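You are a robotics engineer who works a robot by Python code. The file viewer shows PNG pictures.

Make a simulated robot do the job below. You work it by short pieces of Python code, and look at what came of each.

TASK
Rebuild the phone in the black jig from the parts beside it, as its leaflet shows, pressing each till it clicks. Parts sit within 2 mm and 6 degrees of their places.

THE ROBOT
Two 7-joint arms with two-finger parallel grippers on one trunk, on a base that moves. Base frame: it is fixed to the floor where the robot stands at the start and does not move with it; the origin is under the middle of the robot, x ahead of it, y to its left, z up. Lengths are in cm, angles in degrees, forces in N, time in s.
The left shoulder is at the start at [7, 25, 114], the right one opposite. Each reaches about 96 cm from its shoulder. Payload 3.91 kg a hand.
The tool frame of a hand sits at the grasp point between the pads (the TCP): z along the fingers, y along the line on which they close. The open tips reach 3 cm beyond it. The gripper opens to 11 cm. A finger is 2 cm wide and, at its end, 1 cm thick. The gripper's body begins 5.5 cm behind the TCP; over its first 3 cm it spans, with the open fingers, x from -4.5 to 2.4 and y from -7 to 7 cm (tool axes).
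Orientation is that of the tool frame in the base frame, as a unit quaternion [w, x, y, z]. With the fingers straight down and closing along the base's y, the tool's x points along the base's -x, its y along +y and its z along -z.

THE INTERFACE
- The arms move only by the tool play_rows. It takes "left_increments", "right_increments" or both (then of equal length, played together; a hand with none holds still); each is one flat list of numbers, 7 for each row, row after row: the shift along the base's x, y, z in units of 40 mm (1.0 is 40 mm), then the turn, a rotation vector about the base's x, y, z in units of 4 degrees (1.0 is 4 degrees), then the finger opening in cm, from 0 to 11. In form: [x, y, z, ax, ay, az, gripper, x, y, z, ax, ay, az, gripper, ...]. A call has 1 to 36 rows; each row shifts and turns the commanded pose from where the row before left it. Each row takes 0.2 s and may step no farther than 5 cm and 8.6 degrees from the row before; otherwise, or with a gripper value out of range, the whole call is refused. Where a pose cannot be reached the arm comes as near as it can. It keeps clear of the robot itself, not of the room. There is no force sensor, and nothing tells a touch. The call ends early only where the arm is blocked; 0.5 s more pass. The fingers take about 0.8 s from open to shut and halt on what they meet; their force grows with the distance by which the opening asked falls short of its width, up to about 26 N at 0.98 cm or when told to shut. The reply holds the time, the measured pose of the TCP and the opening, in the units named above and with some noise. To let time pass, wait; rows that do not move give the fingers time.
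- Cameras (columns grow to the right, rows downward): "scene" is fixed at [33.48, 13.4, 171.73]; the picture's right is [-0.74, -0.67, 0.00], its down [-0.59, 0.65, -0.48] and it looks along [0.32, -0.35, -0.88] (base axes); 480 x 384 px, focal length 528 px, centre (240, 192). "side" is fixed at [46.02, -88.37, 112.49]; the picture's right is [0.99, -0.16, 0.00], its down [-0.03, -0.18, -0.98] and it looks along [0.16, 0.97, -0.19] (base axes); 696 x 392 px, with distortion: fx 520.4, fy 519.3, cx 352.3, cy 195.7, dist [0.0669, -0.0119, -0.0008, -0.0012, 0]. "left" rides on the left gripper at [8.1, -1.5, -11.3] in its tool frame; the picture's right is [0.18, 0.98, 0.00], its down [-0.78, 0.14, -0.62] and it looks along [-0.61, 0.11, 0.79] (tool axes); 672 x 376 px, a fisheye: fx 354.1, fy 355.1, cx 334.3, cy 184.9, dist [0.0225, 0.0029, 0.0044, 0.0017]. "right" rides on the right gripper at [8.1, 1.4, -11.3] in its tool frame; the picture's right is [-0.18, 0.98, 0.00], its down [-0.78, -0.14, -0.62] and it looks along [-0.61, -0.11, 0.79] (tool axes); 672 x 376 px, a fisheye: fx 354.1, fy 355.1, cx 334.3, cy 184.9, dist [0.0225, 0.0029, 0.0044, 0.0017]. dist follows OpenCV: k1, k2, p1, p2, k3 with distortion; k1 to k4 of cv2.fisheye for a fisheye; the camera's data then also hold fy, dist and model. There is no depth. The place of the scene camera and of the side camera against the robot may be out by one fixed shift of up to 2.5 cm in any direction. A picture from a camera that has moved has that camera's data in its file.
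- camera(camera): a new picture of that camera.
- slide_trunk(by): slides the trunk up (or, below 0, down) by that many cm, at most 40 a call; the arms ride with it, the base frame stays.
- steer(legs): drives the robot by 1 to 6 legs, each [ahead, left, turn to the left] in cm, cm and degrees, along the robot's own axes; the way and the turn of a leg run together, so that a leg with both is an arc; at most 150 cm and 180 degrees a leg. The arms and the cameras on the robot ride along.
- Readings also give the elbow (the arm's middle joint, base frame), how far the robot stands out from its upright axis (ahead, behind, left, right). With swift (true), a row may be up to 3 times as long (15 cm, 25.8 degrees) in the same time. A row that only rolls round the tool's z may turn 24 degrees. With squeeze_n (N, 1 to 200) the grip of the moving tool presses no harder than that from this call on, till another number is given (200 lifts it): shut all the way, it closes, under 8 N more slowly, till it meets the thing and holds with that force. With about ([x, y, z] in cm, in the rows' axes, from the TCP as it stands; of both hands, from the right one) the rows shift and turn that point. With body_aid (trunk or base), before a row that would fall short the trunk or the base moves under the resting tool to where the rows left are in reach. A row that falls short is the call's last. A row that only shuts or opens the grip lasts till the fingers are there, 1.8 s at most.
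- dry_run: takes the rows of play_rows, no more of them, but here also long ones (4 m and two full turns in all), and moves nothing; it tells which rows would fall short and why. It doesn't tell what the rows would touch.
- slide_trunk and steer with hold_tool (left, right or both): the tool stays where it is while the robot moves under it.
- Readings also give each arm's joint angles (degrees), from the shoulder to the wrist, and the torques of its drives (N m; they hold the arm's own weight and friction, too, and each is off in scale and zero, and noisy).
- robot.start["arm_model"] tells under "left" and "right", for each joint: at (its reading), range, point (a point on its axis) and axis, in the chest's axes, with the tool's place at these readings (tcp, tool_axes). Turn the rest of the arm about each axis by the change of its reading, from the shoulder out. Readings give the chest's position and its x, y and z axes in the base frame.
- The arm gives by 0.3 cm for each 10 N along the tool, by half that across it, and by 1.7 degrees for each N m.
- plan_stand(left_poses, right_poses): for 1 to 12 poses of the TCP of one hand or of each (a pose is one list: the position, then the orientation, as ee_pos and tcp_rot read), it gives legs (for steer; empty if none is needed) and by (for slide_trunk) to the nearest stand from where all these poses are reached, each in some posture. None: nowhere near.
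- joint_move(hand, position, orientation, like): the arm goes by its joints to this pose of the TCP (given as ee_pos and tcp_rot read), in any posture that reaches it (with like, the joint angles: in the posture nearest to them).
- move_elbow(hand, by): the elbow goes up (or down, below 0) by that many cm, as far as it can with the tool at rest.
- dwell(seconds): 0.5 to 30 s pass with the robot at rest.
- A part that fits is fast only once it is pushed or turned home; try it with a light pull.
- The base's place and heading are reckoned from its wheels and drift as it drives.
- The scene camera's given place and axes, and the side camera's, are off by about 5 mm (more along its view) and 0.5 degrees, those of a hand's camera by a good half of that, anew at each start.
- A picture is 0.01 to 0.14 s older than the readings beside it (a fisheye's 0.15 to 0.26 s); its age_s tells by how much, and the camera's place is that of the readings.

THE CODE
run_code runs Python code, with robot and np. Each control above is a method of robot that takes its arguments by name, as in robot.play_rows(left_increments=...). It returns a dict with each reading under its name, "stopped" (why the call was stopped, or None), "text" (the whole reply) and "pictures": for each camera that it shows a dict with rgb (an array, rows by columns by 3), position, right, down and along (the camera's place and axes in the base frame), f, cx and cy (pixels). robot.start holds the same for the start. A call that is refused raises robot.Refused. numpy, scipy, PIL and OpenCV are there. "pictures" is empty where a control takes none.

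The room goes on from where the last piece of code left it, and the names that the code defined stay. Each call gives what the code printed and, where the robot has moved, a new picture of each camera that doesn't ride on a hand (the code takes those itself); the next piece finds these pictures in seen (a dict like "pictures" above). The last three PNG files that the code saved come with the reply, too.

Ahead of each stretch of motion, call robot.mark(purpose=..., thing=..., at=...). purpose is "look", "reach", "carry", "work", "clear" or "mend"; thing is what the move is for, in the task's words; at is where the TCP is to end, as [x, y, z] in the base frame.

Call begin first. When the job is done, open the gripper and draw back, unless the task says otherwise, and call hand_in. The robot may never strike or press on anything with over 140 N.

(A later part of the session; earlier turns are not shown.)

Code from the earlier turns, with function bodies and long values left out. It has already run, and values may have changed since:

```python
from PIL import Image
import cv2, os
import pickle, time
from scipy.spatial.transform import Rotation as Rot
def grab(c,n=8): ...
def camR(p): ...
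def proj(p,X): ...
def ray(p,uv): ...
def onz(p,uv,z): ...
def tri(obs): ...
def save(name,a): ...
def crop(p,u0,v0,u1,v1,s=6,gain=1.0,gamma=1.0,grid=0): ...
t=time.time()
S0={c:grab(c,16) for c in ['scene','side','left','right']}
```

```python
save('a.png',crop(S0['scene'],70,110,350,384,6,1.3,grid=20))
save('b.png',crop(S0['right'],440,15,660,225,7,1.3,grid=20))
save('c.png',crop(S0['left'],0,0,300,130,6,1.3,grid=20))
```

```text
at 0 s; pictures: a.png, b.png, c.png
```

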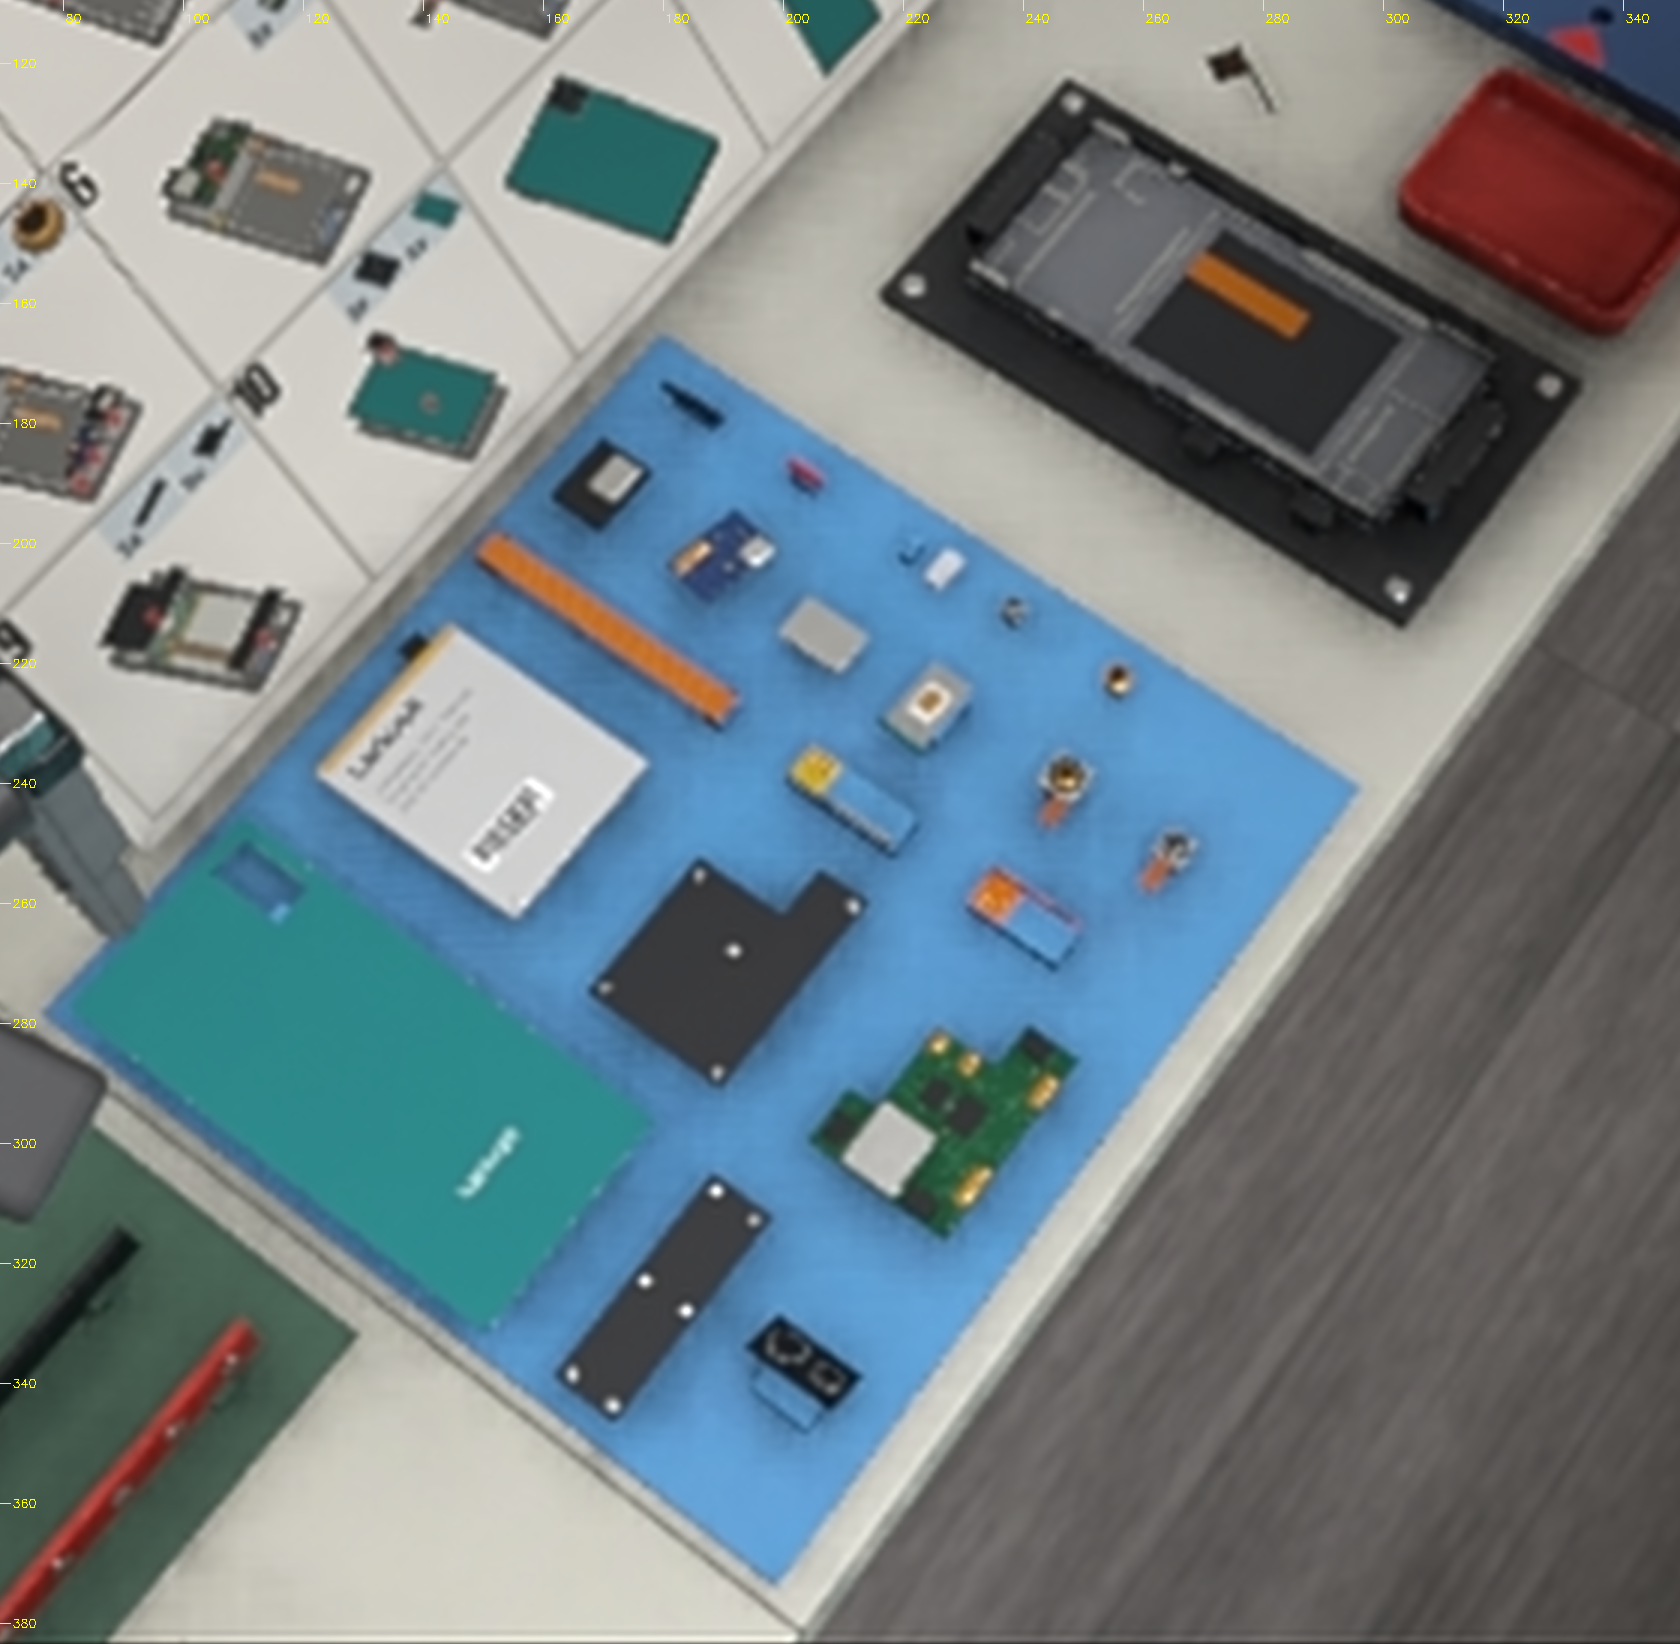

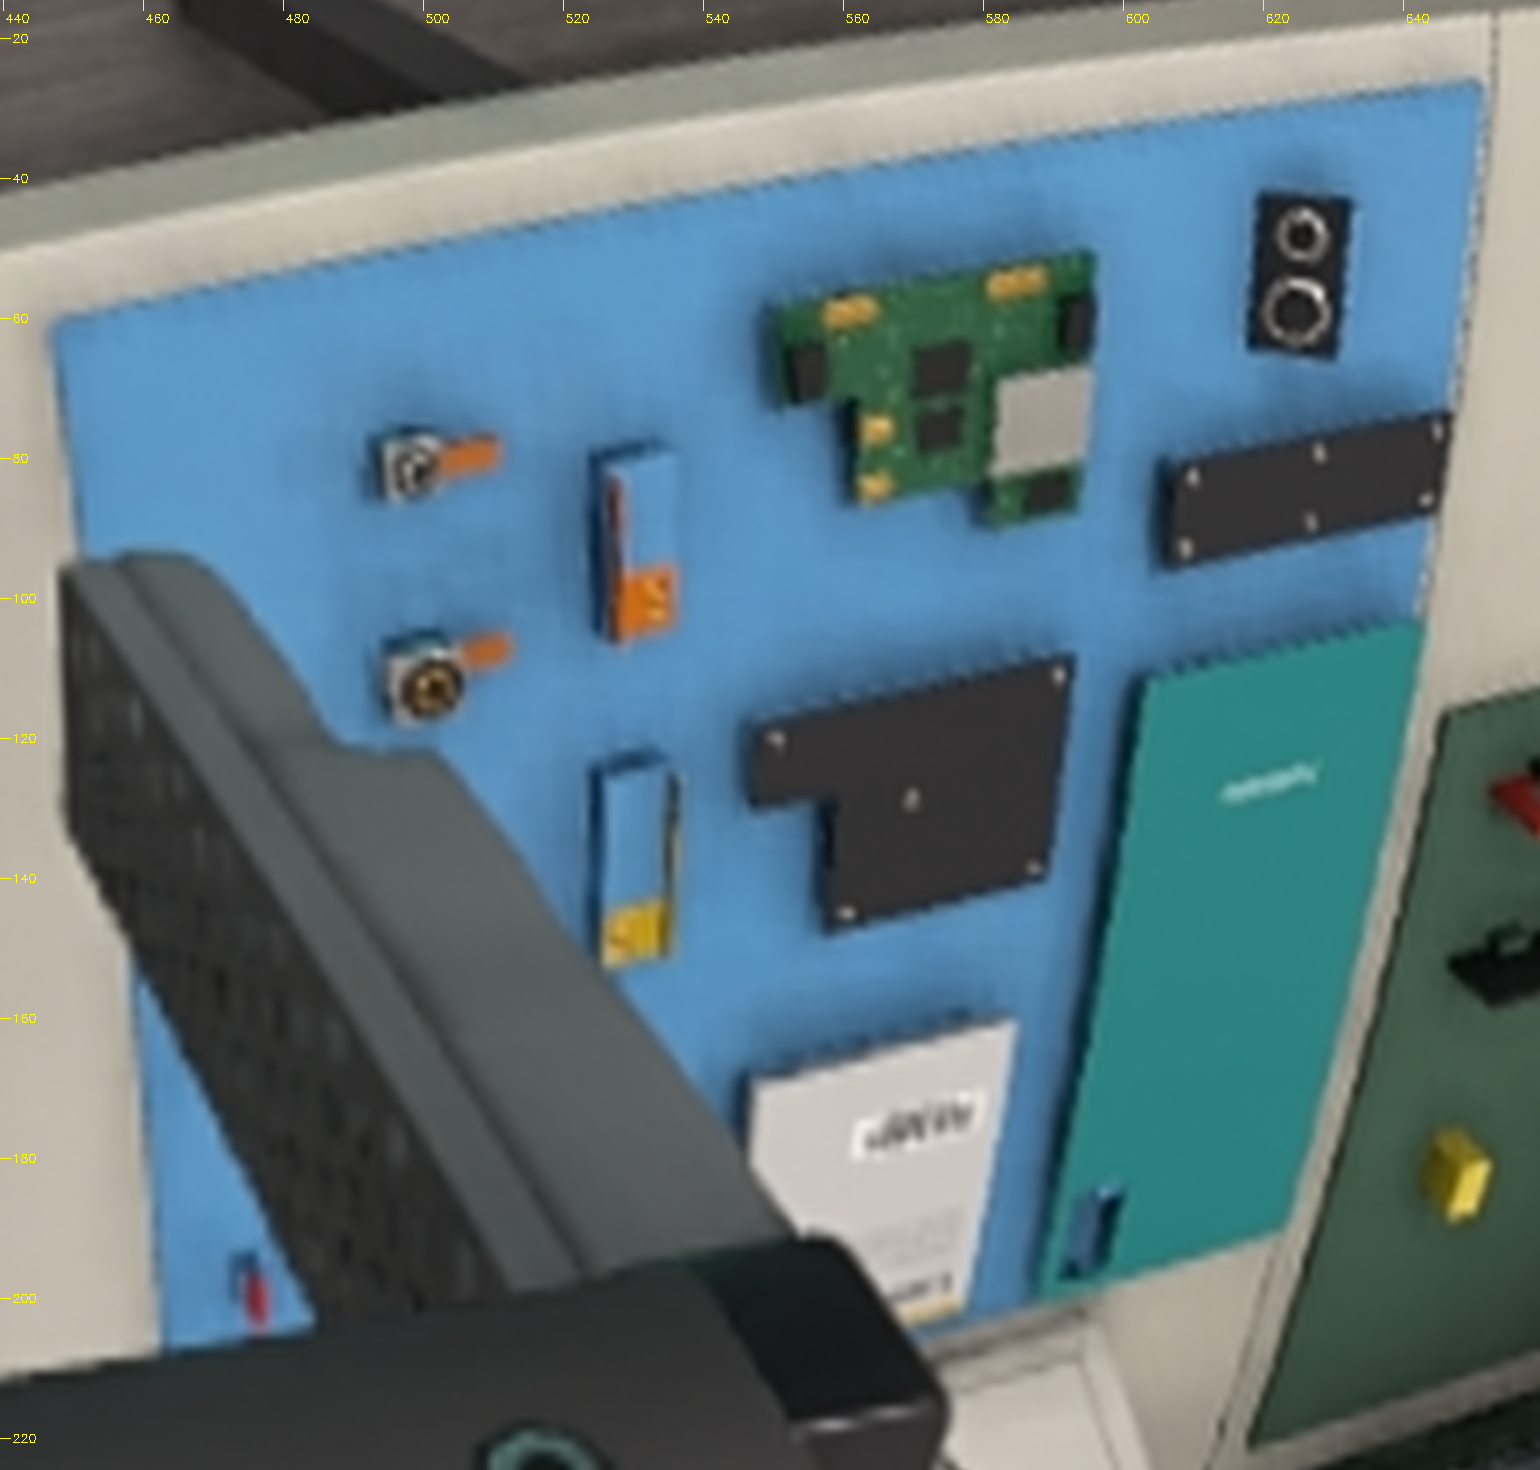

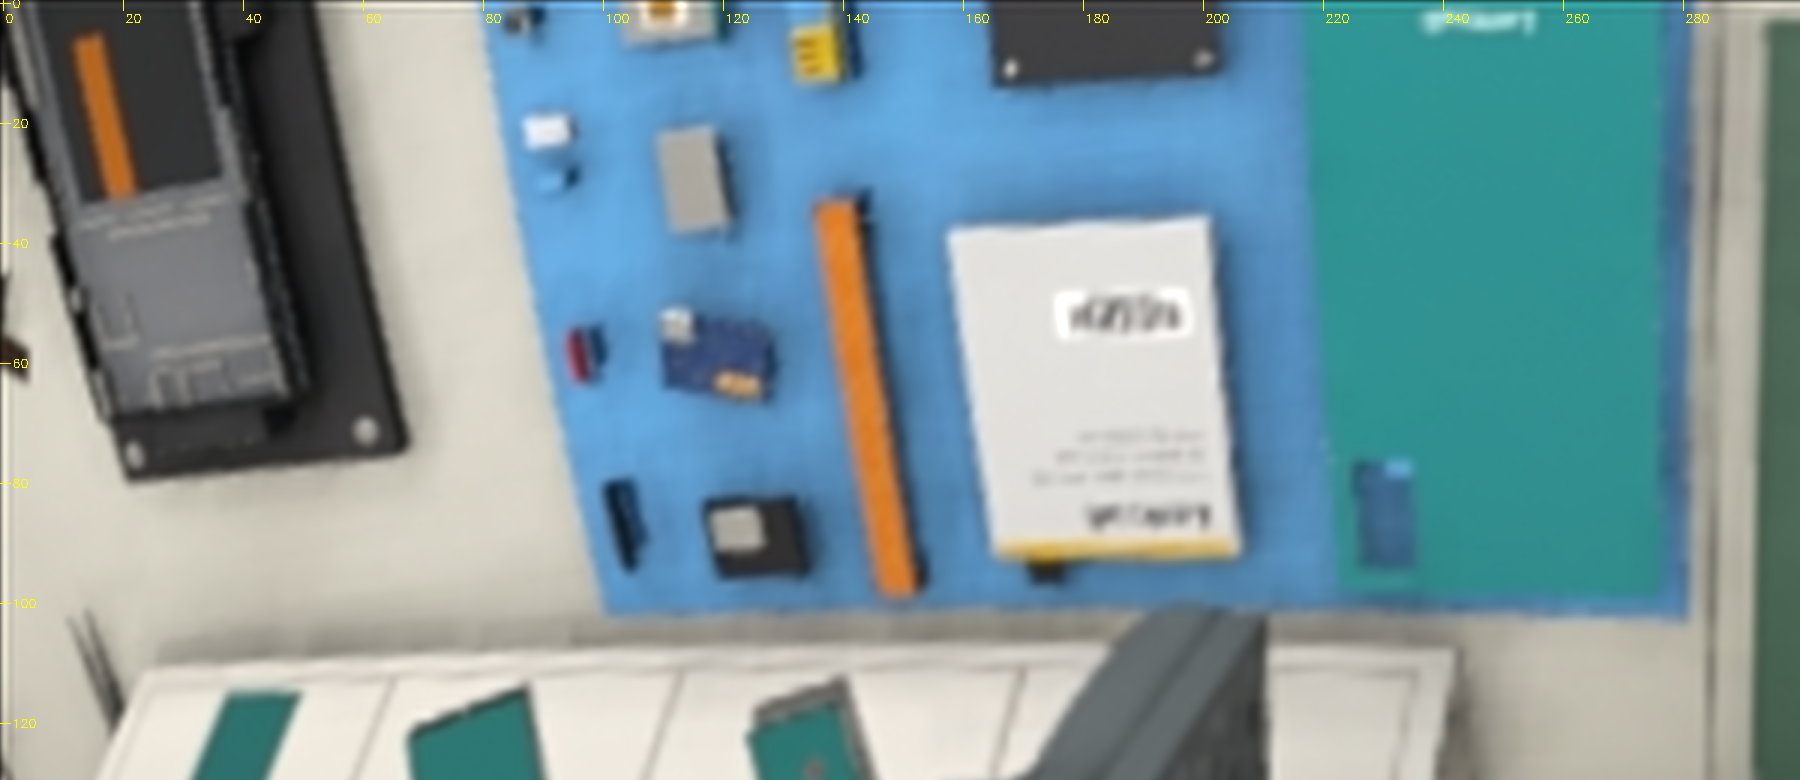

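```python
sc,sd,L0,R0=S0['scene'],S0['side'],S0['left'],S0['right']
pts={'A':[(sc,(180.3,165.3)),(sd,(489.1,307.5)),(L0,(100.3,101.8))],
'B':[(sc,(296.2,241.2)),(sd,(306.2,327.6)),(R0,(446.6,60.5))],
'C':[(sc,(199.2,373.7)),(sd,(277.8,263.1)),(R0,(651.2,26.2))],
'D':[(sc,(77,278.2)),(L0,(280.8,102.8))],
'LBR':[(sc,(230.8,103.2)),(sd,(579.5,365.3)),(L0,(23.7,110.8))],
'LBL':[(sc,(94.5,251.2)),(sd,(429.5,259.2)),(L0,(242,107.5))],
'n2':[(sc,(50,99.5)),(sd,(531.3,145.3))],
'n4':[(sc,(133.5,25.5)),(sd,(623,156.5))],
'n8':[(sc,(158.3,66)),(sd,(589,215))],
'n5':[(sc,(39,182)),(sd,(476.3,181))],
'scrNL':[(sc,(302.7,207.8)),(sd,(335.9,340.7)),(R0,(398,96.5))],
'scrNR':[(sc,(327.7,173.7)),(sd,(356.2,378.5)),(R0,(318.3,118))],
'scrFR':[(sc,(248.3,126.5)),(sd,(512.7,357)),(L0,(21.7,75.3))],
'scrFL':[(sc,(221.7,157.2)),(L0,(60.3,71.2))],
'tabL':[(L0,(167.8,11)),(R0,(560.3,144.8))],
'tabR':[(L0,(200,9.3)),(R0,(587.2,138.4))],
}
for k,o in pts.items():
    X,e=tri(o); print(k,X.round(2),e)
    if len(o)>2: print('    fixed only',tri(o[:2])[0].round(2))
```

```text
A [ 78.76 -18.83  81.87] [array([-0. ,  3.1]), array([ 5.2, -2.2]), array([-1.4, -2.5])]
    fixed only [ 78.47 -19.07  81.97]
B [ 51.14 -22.72  81.86] [array([ 4.4, -0. ]), array([5.7, 1.5]), array([ 6.4, -1.5])]
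    fixed only [ 51.06 -22.09  81.98]
C [48.13  6.11 81.37] [array([ 4.6, -0.1]), array([5.2, 3.2]), array([ 7.8, -1.3])]
    fixed only [47.88  6.65 81.99]
D [75.8   9.62 82.37] [array([0.3, 0.3]), array([-0. ,  0.6])]
LBR [ 81.83 -36.71  81.98] [array([-0.9,  3.2]), array([ 6.4, -2. ]), array([-2., -2.])]
    fixed only [ 81.45 -37.    82.22]
LBL [76.92  4.36 82.26] [array([1.7, 3. ]), array([ 4.4, -2.1]), array([ 0.2, -2.3])]
    fixed only [76.76  4.32 82.21]
n2 [ 90.81  -5.31 104.88] [array([1.7, 4.2]), array([ 3.4, -2.7])]
n4 [ 93.11 -25.09 104.99] [array([0.9, 3.2]), array([ 3.5, -2.9])]
n8 [ 88.83 -25.64  97.34] [array([1.3, 3.8]), array([ 4.6, -3.2])]
n5 [85.31  4.14 97.32] [array([2.1, 3.7]), array([ 3.1, -2. ])]
scrNL [ 54.33 -28.44  82.61] [array([4.2, 0.7]), array([5.4, 0.9]), array([ 5.3, -0.2])]
    fixed only [ 54.34 -27.91  82.67]
scrNR [ 55.36 -37.33  82.68] [array([3.7, 1.4]), array([ 6. , -0.5]), array([3.3, 0. ])]
    fixed only [ 55.4  -37.    82.65]
scrFR [ 74.83 -34.52  82.37] [array([-0.7,  3.3]), array([ 7.1, -2.1]), array([-2.1, -2.7])]
    fixed only [ 74.44 -34.81  82.6 ]
scrFL [ 75.08 -26.88  80.53] [array([-0.1, -0.1]), array([ 0. , -0.1])]
tabL [64.99 -6.87 80.75] [array([ 0.8, -1.5]), array([-0.5,  1.6])]
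tabR [64.51 -2.37 80.74] [array([ 0.8, -1.4]), array([-0.4,  1.4])]
at 0 s; pictures: none, as the robot has not moved
```

```python
RD=Rot.from_quat([0,1,0,0])
def q2R(q): return Rot.from_quat([q[1],q[2],q[3],q[0]])
def R2q(R): q=R.as_quat(); return [q[3],q[0],q[1],q[2]]
def ori(yaw=0,pitch=0,roll=0):
    # pitch>0: fingers point ahead (towards the tool's -x); roll>0: fingers point to tool +y
    return Rot.from_euler('z',yaw,degrees=True)*Rot.from_euler('y',-pitch,degrees=True)*Rot.from_euler('x',roll,degrees=True)*RD
CMD={h:dict(p=np.array(robot.start[h+'_ee_pos'],float),R=RD,g=11.0) for h in['left','right']}
LAST=[robot.start]; LOG=[]
def plan(h,wps,v=3.5,w=6.0,nmin=2,ease=True,start=None):
    c=start or CMD[h]
    P=[c['p']];Rs=[c['R']];G=[c['g']];V=[]
    for wp in wps:
        P.append(np.array(wp[0],float) if wp[0] is not None else P[-1])
        Rs.append(wp[1] if len(wp)>1 and wp[1] is not None else Rs[-1])
        G.append(wp[2] if len(wp)>2 and wp[2] is not None else G[-1])
        V.append(wp[3] if len(wp)>3 and wp[3] is not None else v)
    out=[]
    for i in range(len(wps)):
        rv=(Rs[i+1]*Rs[i].inv()).as_rotvec()
        T=max(np.linalg.norm(P[i+1]-P[i])/V[i],np.degrees(np.linalg.norm(rv))/w)
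        n=max(int(np.ceil(T-1e-6)),1)
        first=(i==0);last=(i==len(wps)-1)
        wt=[1.0]*n
        if ease and T>0.6:
            if first: wt=[0.5]+wt
            if last: wt=wt+[0.45]
        if len(wps)==1 and len(wt)<nmin: wt=[1.0]*nmin
        s=np.cumsum(wt)/np.sum(wt)
        for t in s:
            out.append((P[i]+(P[i+1]-P[i])*t,Rot.from_rotvec(rv*t)*Rs[i],G[i]+(G[i+1]-G[i])*t))
    return out
def rows_of(h,poses,start=None):
    c=start or CMD[h]; p=c['p'];R=c['R'];rows=[]
    for (q,S,g) in poses:
        rows+=list((q-p)/4)+list(np.degrees((S*R.inv()).as_rotvec())/4)+[float(np.clip(g,0,11))]
        p,R=q,S
    return [float(x) for x in rows]
def report(r,h):
    p=np.array(r[h+'_ee_pos']);R=q2R(r[h+'_tcp_rot'])
    print(h,'t',r.get('time'),'pos',p,'err',(p-CMD[h]['p']).round(2),'rot err',np.degrees((R*CMD[h]['R'].inv()).as_rotvec()).round(2),'w',r[h+'_width'],'stopped',r['stopped'])
def play(h,poses,quiet=False,**kw):
    r=None
    for k in range(0,len(poses),36):
        ps=poses[k:k+36]
        r=robot.play_rows(**{h+'_increments':rows_of(h,ps)},**kw)
        CMD[h]=dict(p=ps[-1][0],R=ps[-1][1],g=ps[-1][2]); LAST[0]=r
        LOG.append((h,dict(CMD[h]),{k:v for k,v in r.items() if k!='pictures'}))
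        if r['stopped']:
            print('STOPPED',r['text']); break
    if not quiet: report(r,h)
    return r
def go(h,wps,v=3.5,w=6.0,nmin=2,quiet=False,**kw):
    return play(h,plan(h,wps,v,w,nmin),quiet,**kw)
def dry(h,wps,**k):
    ps=plan(h,wps,**k); print(len(ps),robot.dry_run(**{h+'_increments':rows_of(h,ps[:36])})['text'])
PICS={}
def shot(name,c='right',n=12):
    p=grab(c,n); p['cmd']=dict(CMD[c]) if c in CMD else None; p['last']={k:v for k,v in LAST[0].items() if k!='pictures'}
    p.pop('ims'); PICS[name]=p
    pickle.dump(p,open(f'pic_{name}.pkl','wb'))
    return p
ps=[robot.camera(camera='right')['pictures']['right'] for i in range(5)]
print([p['position'] for p in ps],[p['along'] for p in ps])
for c in S0: S0[c].pop('ims',None); PICS[c+'0']=S0[c]
robot.mark(purpose='look',thing='phone in the black jig',at=[60.5,-32,93])
r=go('right',[((60.5,-32,93),ori(7.5))])
print(r['text'])
p=shot('ph1')
save('a.png',crop(p,150,0,520,250,5,1.3,grid=20))
```

```text
[array([ 38.51, -32.88, 116.52]), array([ 38.51, -32.88, 116.52]), array([ 38.51, -32.88, 116.52]), array([ 38.51, -32.88, 116.52]), array([ 38.51, -32.88, 116.52])] [array([ 0.6052, -0.1104, -0.7884]), array([ 0.6052, -0.1104, -0.7884]), array([ 0.6052, -0.1104, -0.7884]), array([ 0.6052, -0.1104, -0.7884]), array([ 0.6052, -0.1104, -0.7884])]
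right t 2.6 pos [ 60.24 -32.09  93.09] err [-0.26 -0.09  0.09] rot err [-0.13  0.22 -0.05] w 11.02 stopped None
time: 2.6
left_ee_pos: [63.07, 14.35, 114.01]
left_tcp_rot: [-0.002, 0.0, 1.0, 0.001]
left_width: 10.99
left_joint angles: [99.0, 29.2, -75.0, 84.8, -83.6, 109.9, -122.2]
left_joint torques: [25.77, 0.61, 10.62, -0.04, 0.06, 0.0, -0.15]
left_elbow: [42.27, 42.72, 120.68]
right_ee_pos: [60.24, -32.09, 93.09]
right_tcp_rot: [-0.002, -0.065, 0.998, -0.001]
right_width: 11.02
right_joint angles: [70.5, 52.0, -66.0, 98.6, -100.9, 99.9, -144.4]
right_joint torques: [19.96, 2.97, 10.97, 3.57, 0.36, 0.18, 0.35]
right_elbow: [31.87, -55.43, 106.58]
right joints allow a turn about the tool's z of: [320.0, -20.0]
trunk travel left (down, up): [-57.5, 36.5]
robot x, y, heading: [-0.12, 0.01, 0.1]
stands out: [68.5, 29.0, 50.9, 63.8]
chest position: [0.45, -0.05, 114.35]
chest axes: [[1.0, 0.0, -0.0043], [0.0, 1.0, 0.0006], [0.0043, -0.0006, 1.0]]
at 3 s; pictures: scene, side, a.png
```

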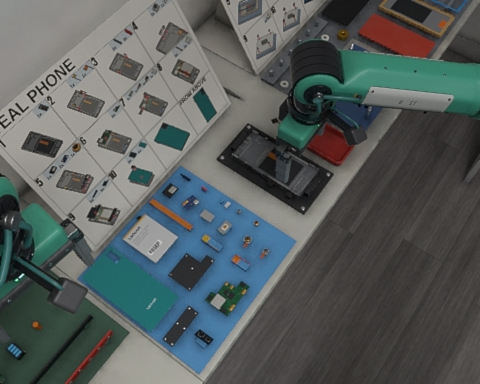

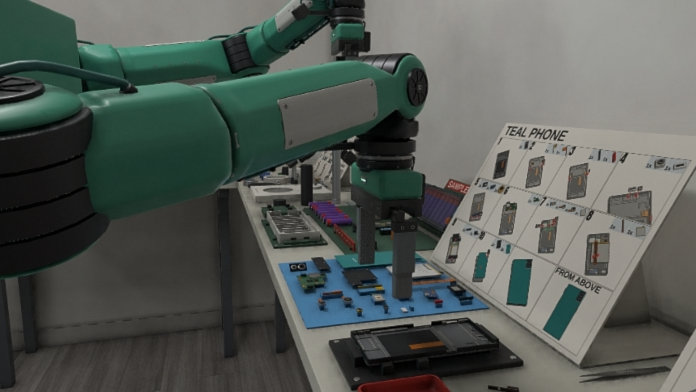

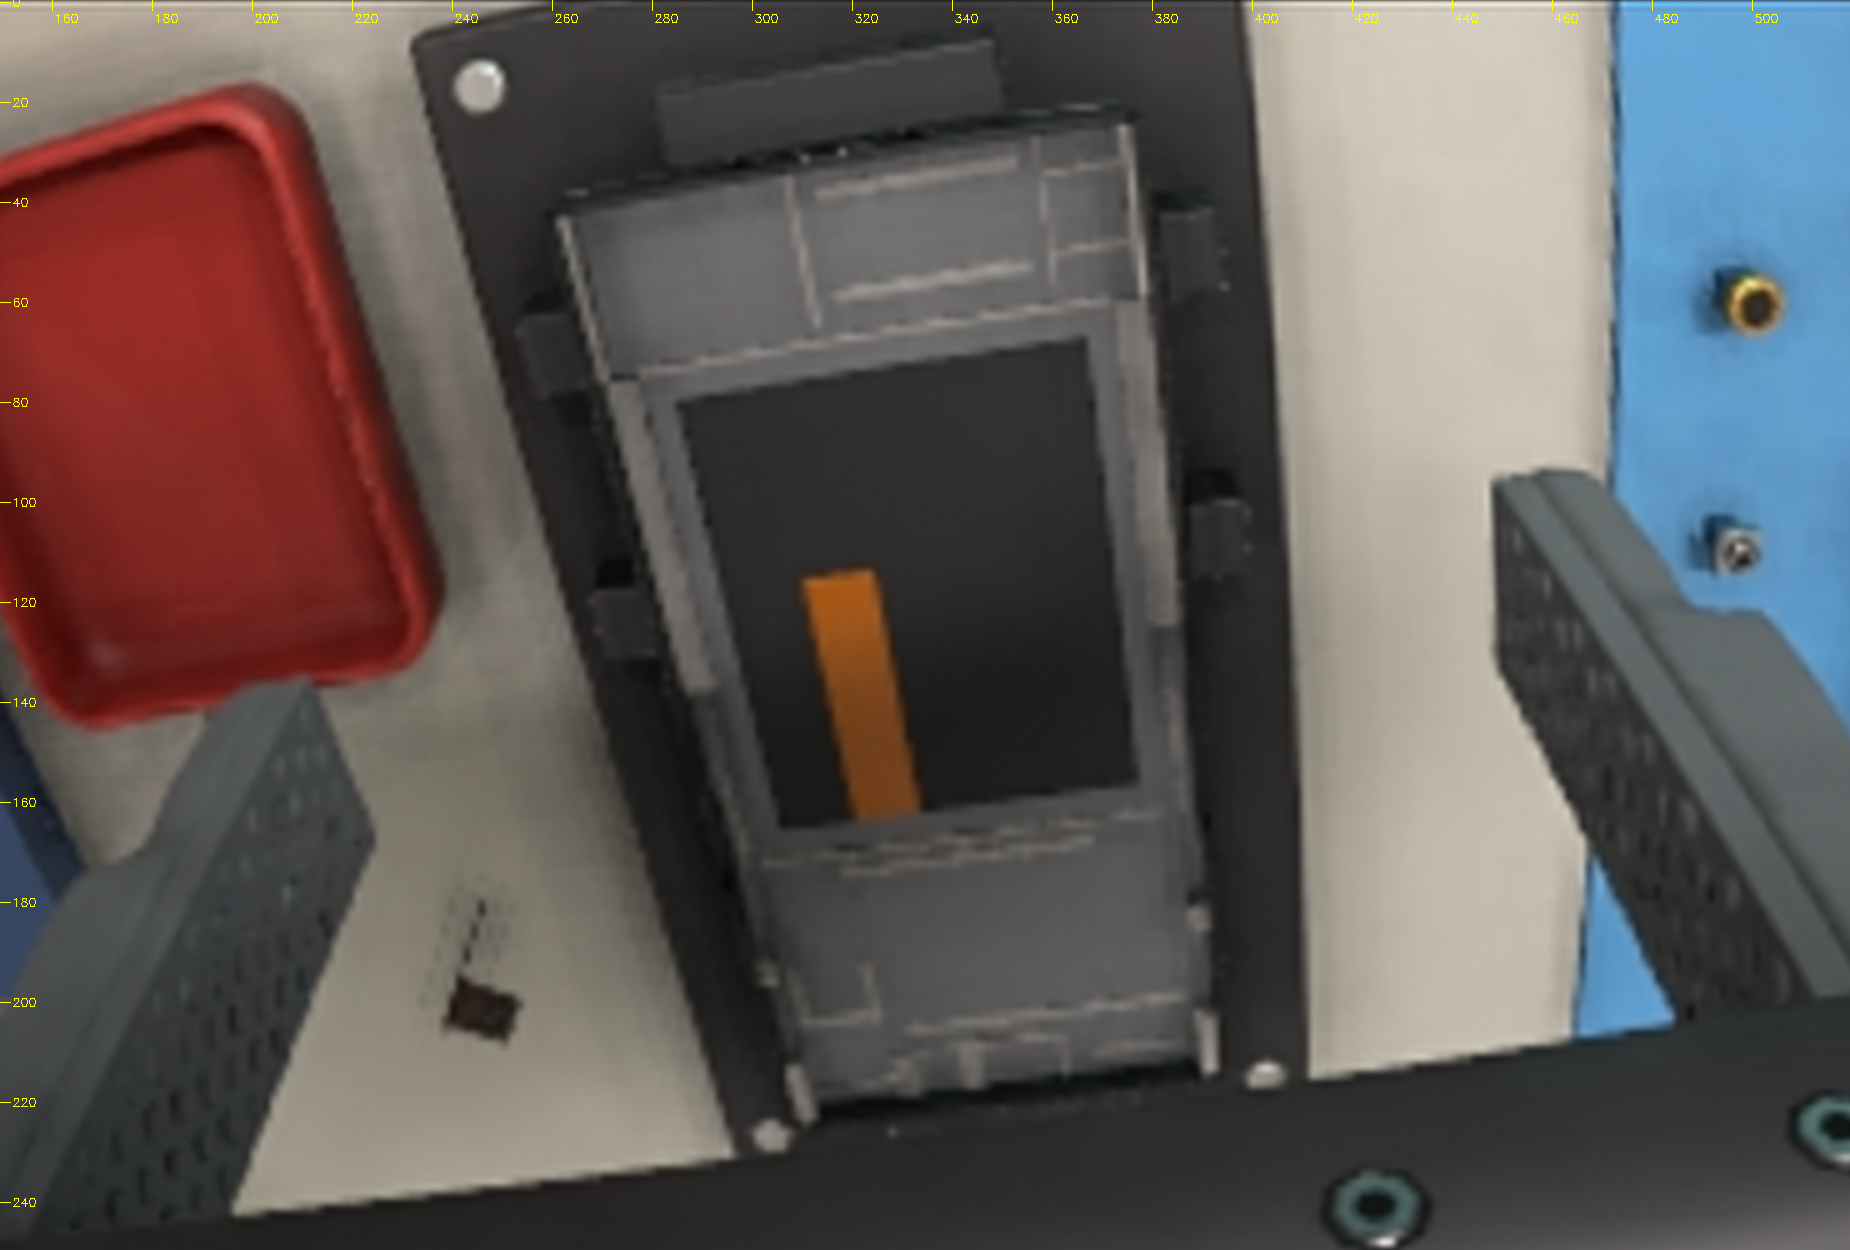

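```python
def mount(p,h='right'):
    l=p['last'] if 'last' in p else robot.start
    T=np.array(l[h+'_ee_pos']);R=q2R(l[h+'_tcp_rot'])
    return R.inv().apply(p['position']-T).round(3),(camR(p)@R.as_matrix()).round(4)
print(mount(R0),mount(PICS['ph1']),sep='\n')
ph1=PICS['ph1']
for k,o in {'NR':[(R0,(318.3,118)),(ph1,(245.3,16.6))],'FR':[(ph1,(303.7,226.7)),(L0,(21.7,75.3))],'FL':[(ph1,(402.5,214.3)),(L0,(60.3,71.2))]}.items():
    print(k,*tri(o))
for n,uv in {'NR':(245.3,16.6),'FR':(303.7,226.7),'FL':(402.5,214.3)}.items(): print(n,onz(ph1,uv,81.5))
LB=np.array([76.9,3.9,81.3]); eu=np.array([0.122,-0.9925,0]); 
def leaf_axes(yaw=7.0,tilt=29.5):
    Rz=Rot.from_euler('z',yaw,degrees=True); t=np.radians(tilt)
    return Rz.apply([0,-1,0]),Rz.apply([np.sin(t),0,np.cos(t)]),Rz.apply([-np.cos(t),0,np.sin(t)])
eu,ev,en=leaf_axes()
def rect(p,O,e1,e2,a0,a1,b0,b1,s=40,img=None):
    A,B=np.meshgrid(a0+(np.arange(int(round((a1-a0)*s)))+.5)/s,b1-(np.arange(int(round((b1-b0)*s)))+.5)/s)
    X=O+A[...,None]*e1+B[...,None]*e2
    uv=proj(p,X).astype(np.float32)
    return cv2.remap(np.asarray(p['rgb'] if img is None else img,np.float32),uv[...,0],uv[...,1],cv2.INTER_LANCZOS4)
save('a.png',1.25*rect(sc,np.array([76.76,4.32,82.21]),eu,ev,-1,43,-1,33,35))
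save('b.png',1.25*rect(sd,np.array([76.76,4.32,82.21]),eu,ev,-1,43,-1,33,35))
```

```text
(array([  8.243,   1.293, -11.441]), array([[-0.1798,  0.9837,  0.0013],
       [-0.7743, -0.1407, -0.617 ],
       [-0.6068, -0.112 ,  0.7869]]))
(array([  8.128,   1.582, -11.459]), array([[-1.790e-01,  9.838e-01, -9.000e-04],
       [-7.743e-01, -1.415e-01, -6.168e-01],
       [-6.070e-01, -1.097e-01,  7.871e-01]]))
NR [ 56.07816286 -37.79750949  80.97733942] [array([ 0.9, -0.6]), array([-1.7,  0.9])]
FR [ 75.87128059 -35.80058281  80.59808847] [array([-0.9,  2.6]), array([ 0.9, -1.4])]
FL [ 74.69486002 -26.43870734  80.72511066] [array([-1. ,  3.3]), array([ 1. , -1.8])]
NR [ 55.94237355 -37.53957867  81.5       ]
FR [ 74.63732359 -35.51998769  81.5       ]
FL [ 73.56240286 -26.54744142  81.5       ]
at 3 s; pictures: a.png, b.png
```

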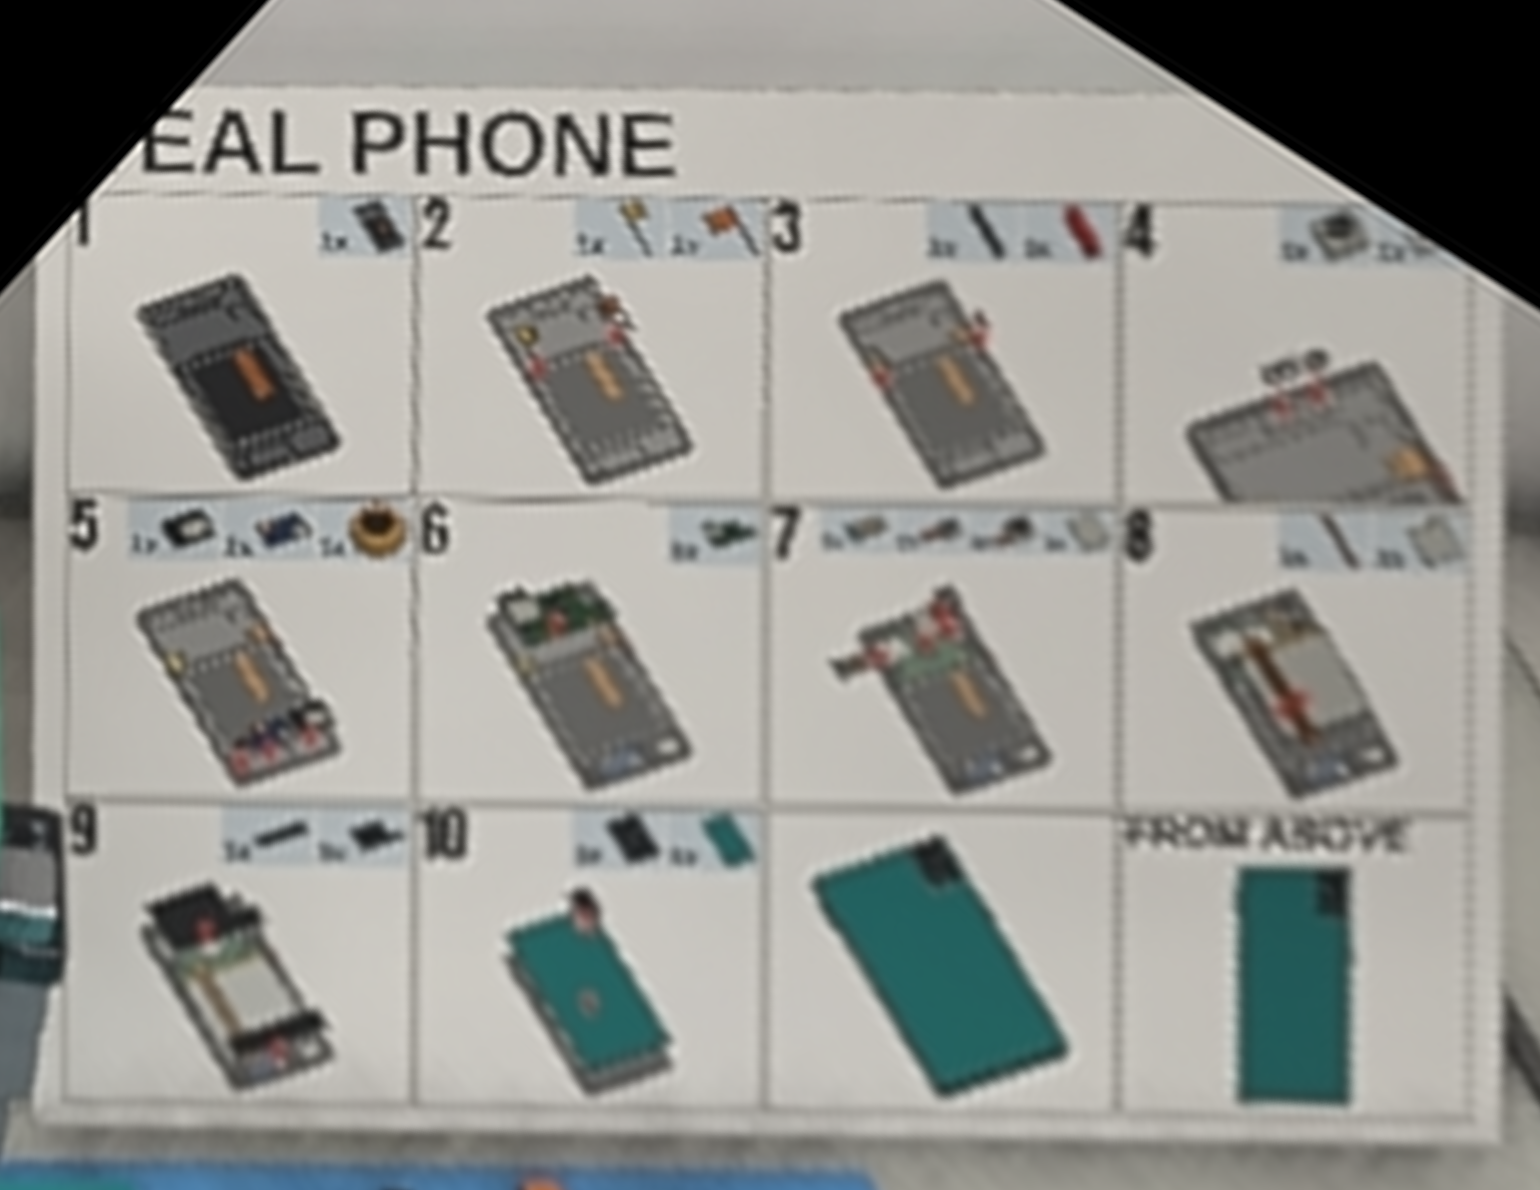

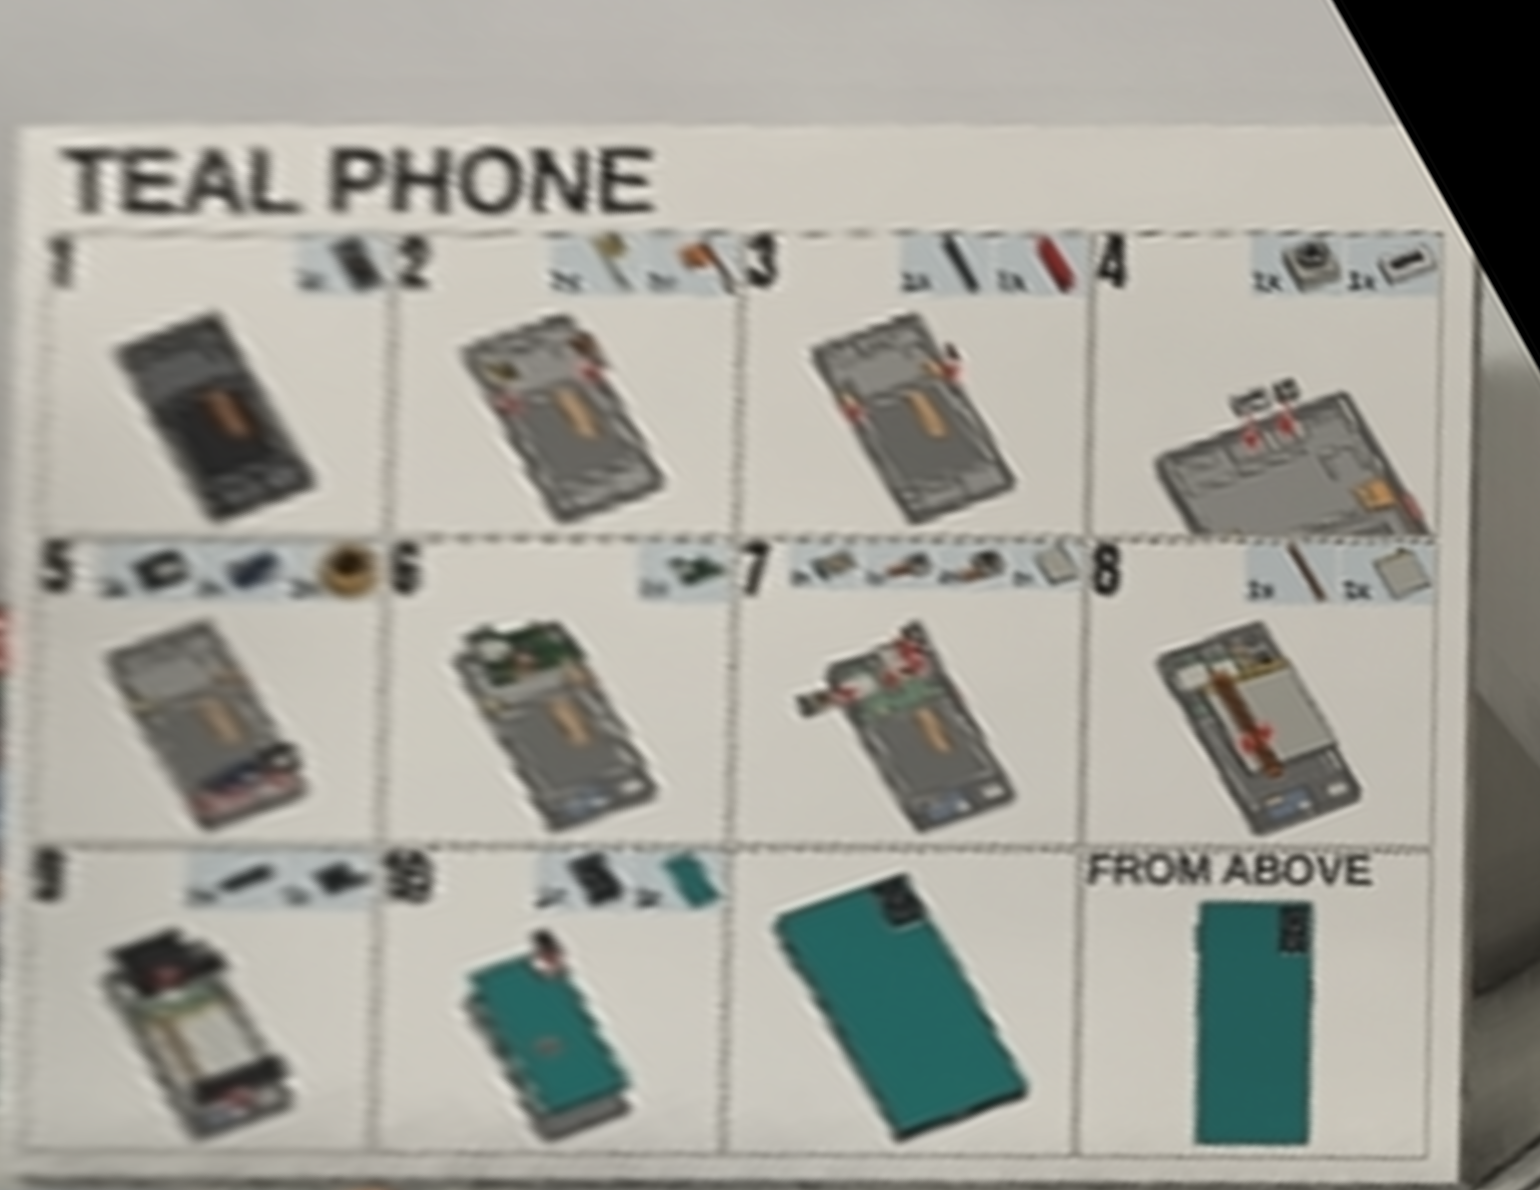

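```python
LB=np.array([77.6,3.7,80.5])
def leafpose(a,b,clear=3.0,pitch=33):
    R=ori(7,pitch); tip=LB+a*eu+(b+1.0)*ev+clear*en
    return tip-R.apply([0,0,3]),R
for a,b in[(31,13.8),(31,22.3),(11,22.3),(11,13.8),(11,5.3)]: print(leafpose(a,b)[0].round(1))
robot.mark(purpose='look',thing='seats at the top end of the phone',at=[69.5,-30.5,88.5])
go('right',[((69.5,-30.5,88.5),ori(7))])
p=shot('ph2'); print(mount(p)[0])
save('a.png',crop(p,200,0,470,230,6,1.4,grid=20))
dry('right',[leafpose(31,13.8)+(0,),leafpose(31,22.3),leafpose(11,22.3),leafpose(11,13.8),leafpose(11,5.3)])
```

```text
[ 84.4 -26.7  97.4]
[ 88.6 -26.2 104.8]
[ 86.1  -6.3 104.8]
[82.  -6.8 97.4]
[77.8 -7.4 90. ]
right t 4.2 pos [ 69.29 -30.46  88.7 ] err [-0.21  0.04  0.2 ] rot err [ 0.11  0.01 -0.  ] w 11.02 stopped None
[  8.136   1.364 -11.328]
23 every row is in reach
at 4 s; pictures: scene, side, a.png
```

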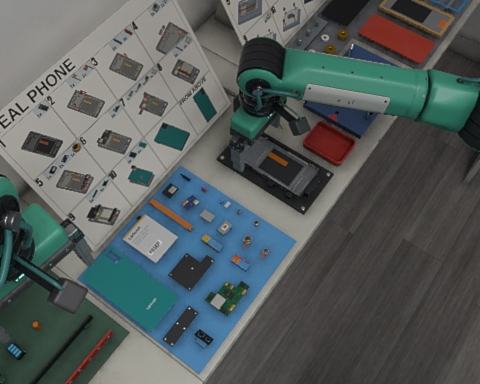

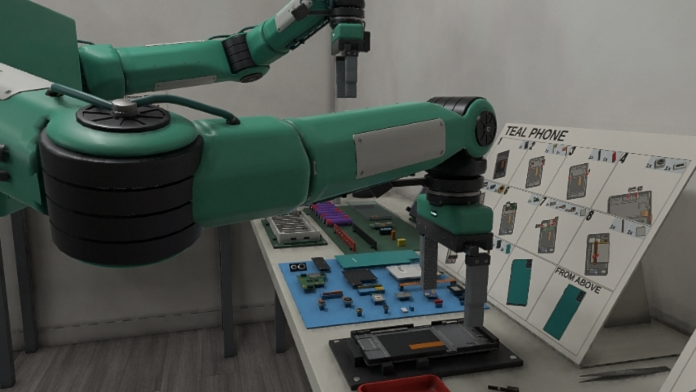

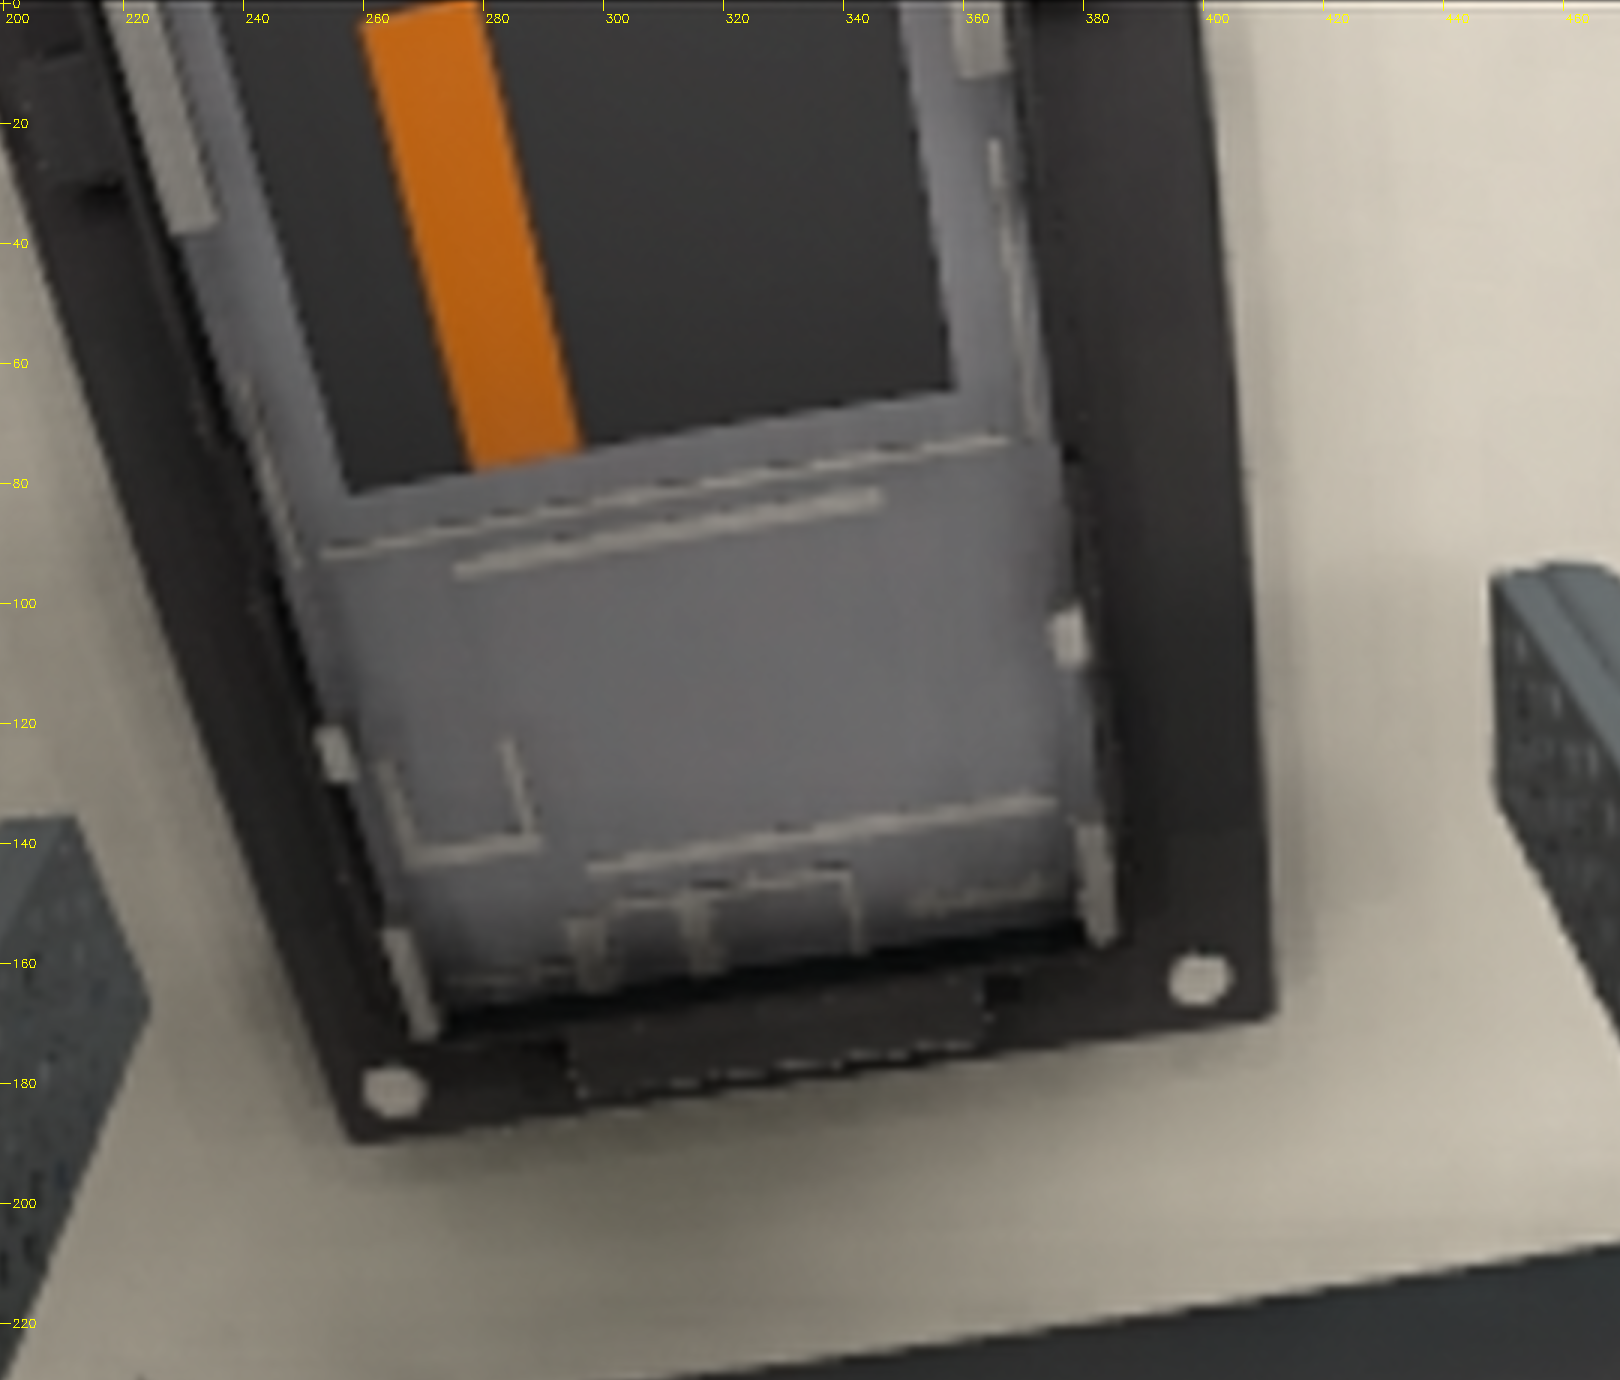

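```python
P,R=leafpose(31,13.8)
robot.mark(purpose='look',thing='leaflet, steps 7 and 8',at=list(P))
go('right',[(P,R,0)])
p=shot('lf78',n=24); print(mount(p)[0])
save('a.png',p['rgb']*1.2)
save('b.png',1.2*rect(p,LB,eu,ev,19,43,8,21,75))
```

```text
right t 6.3 pos [ 84.22 -26.68  97.69] err [-0.18  0.02  0.32] rot err [-0.06  0.05  0.04] w 0.02 stopped None
[  8.018   1.481 -11.394]
at 6 s; pictures: scene, side, a.png, b.png
```

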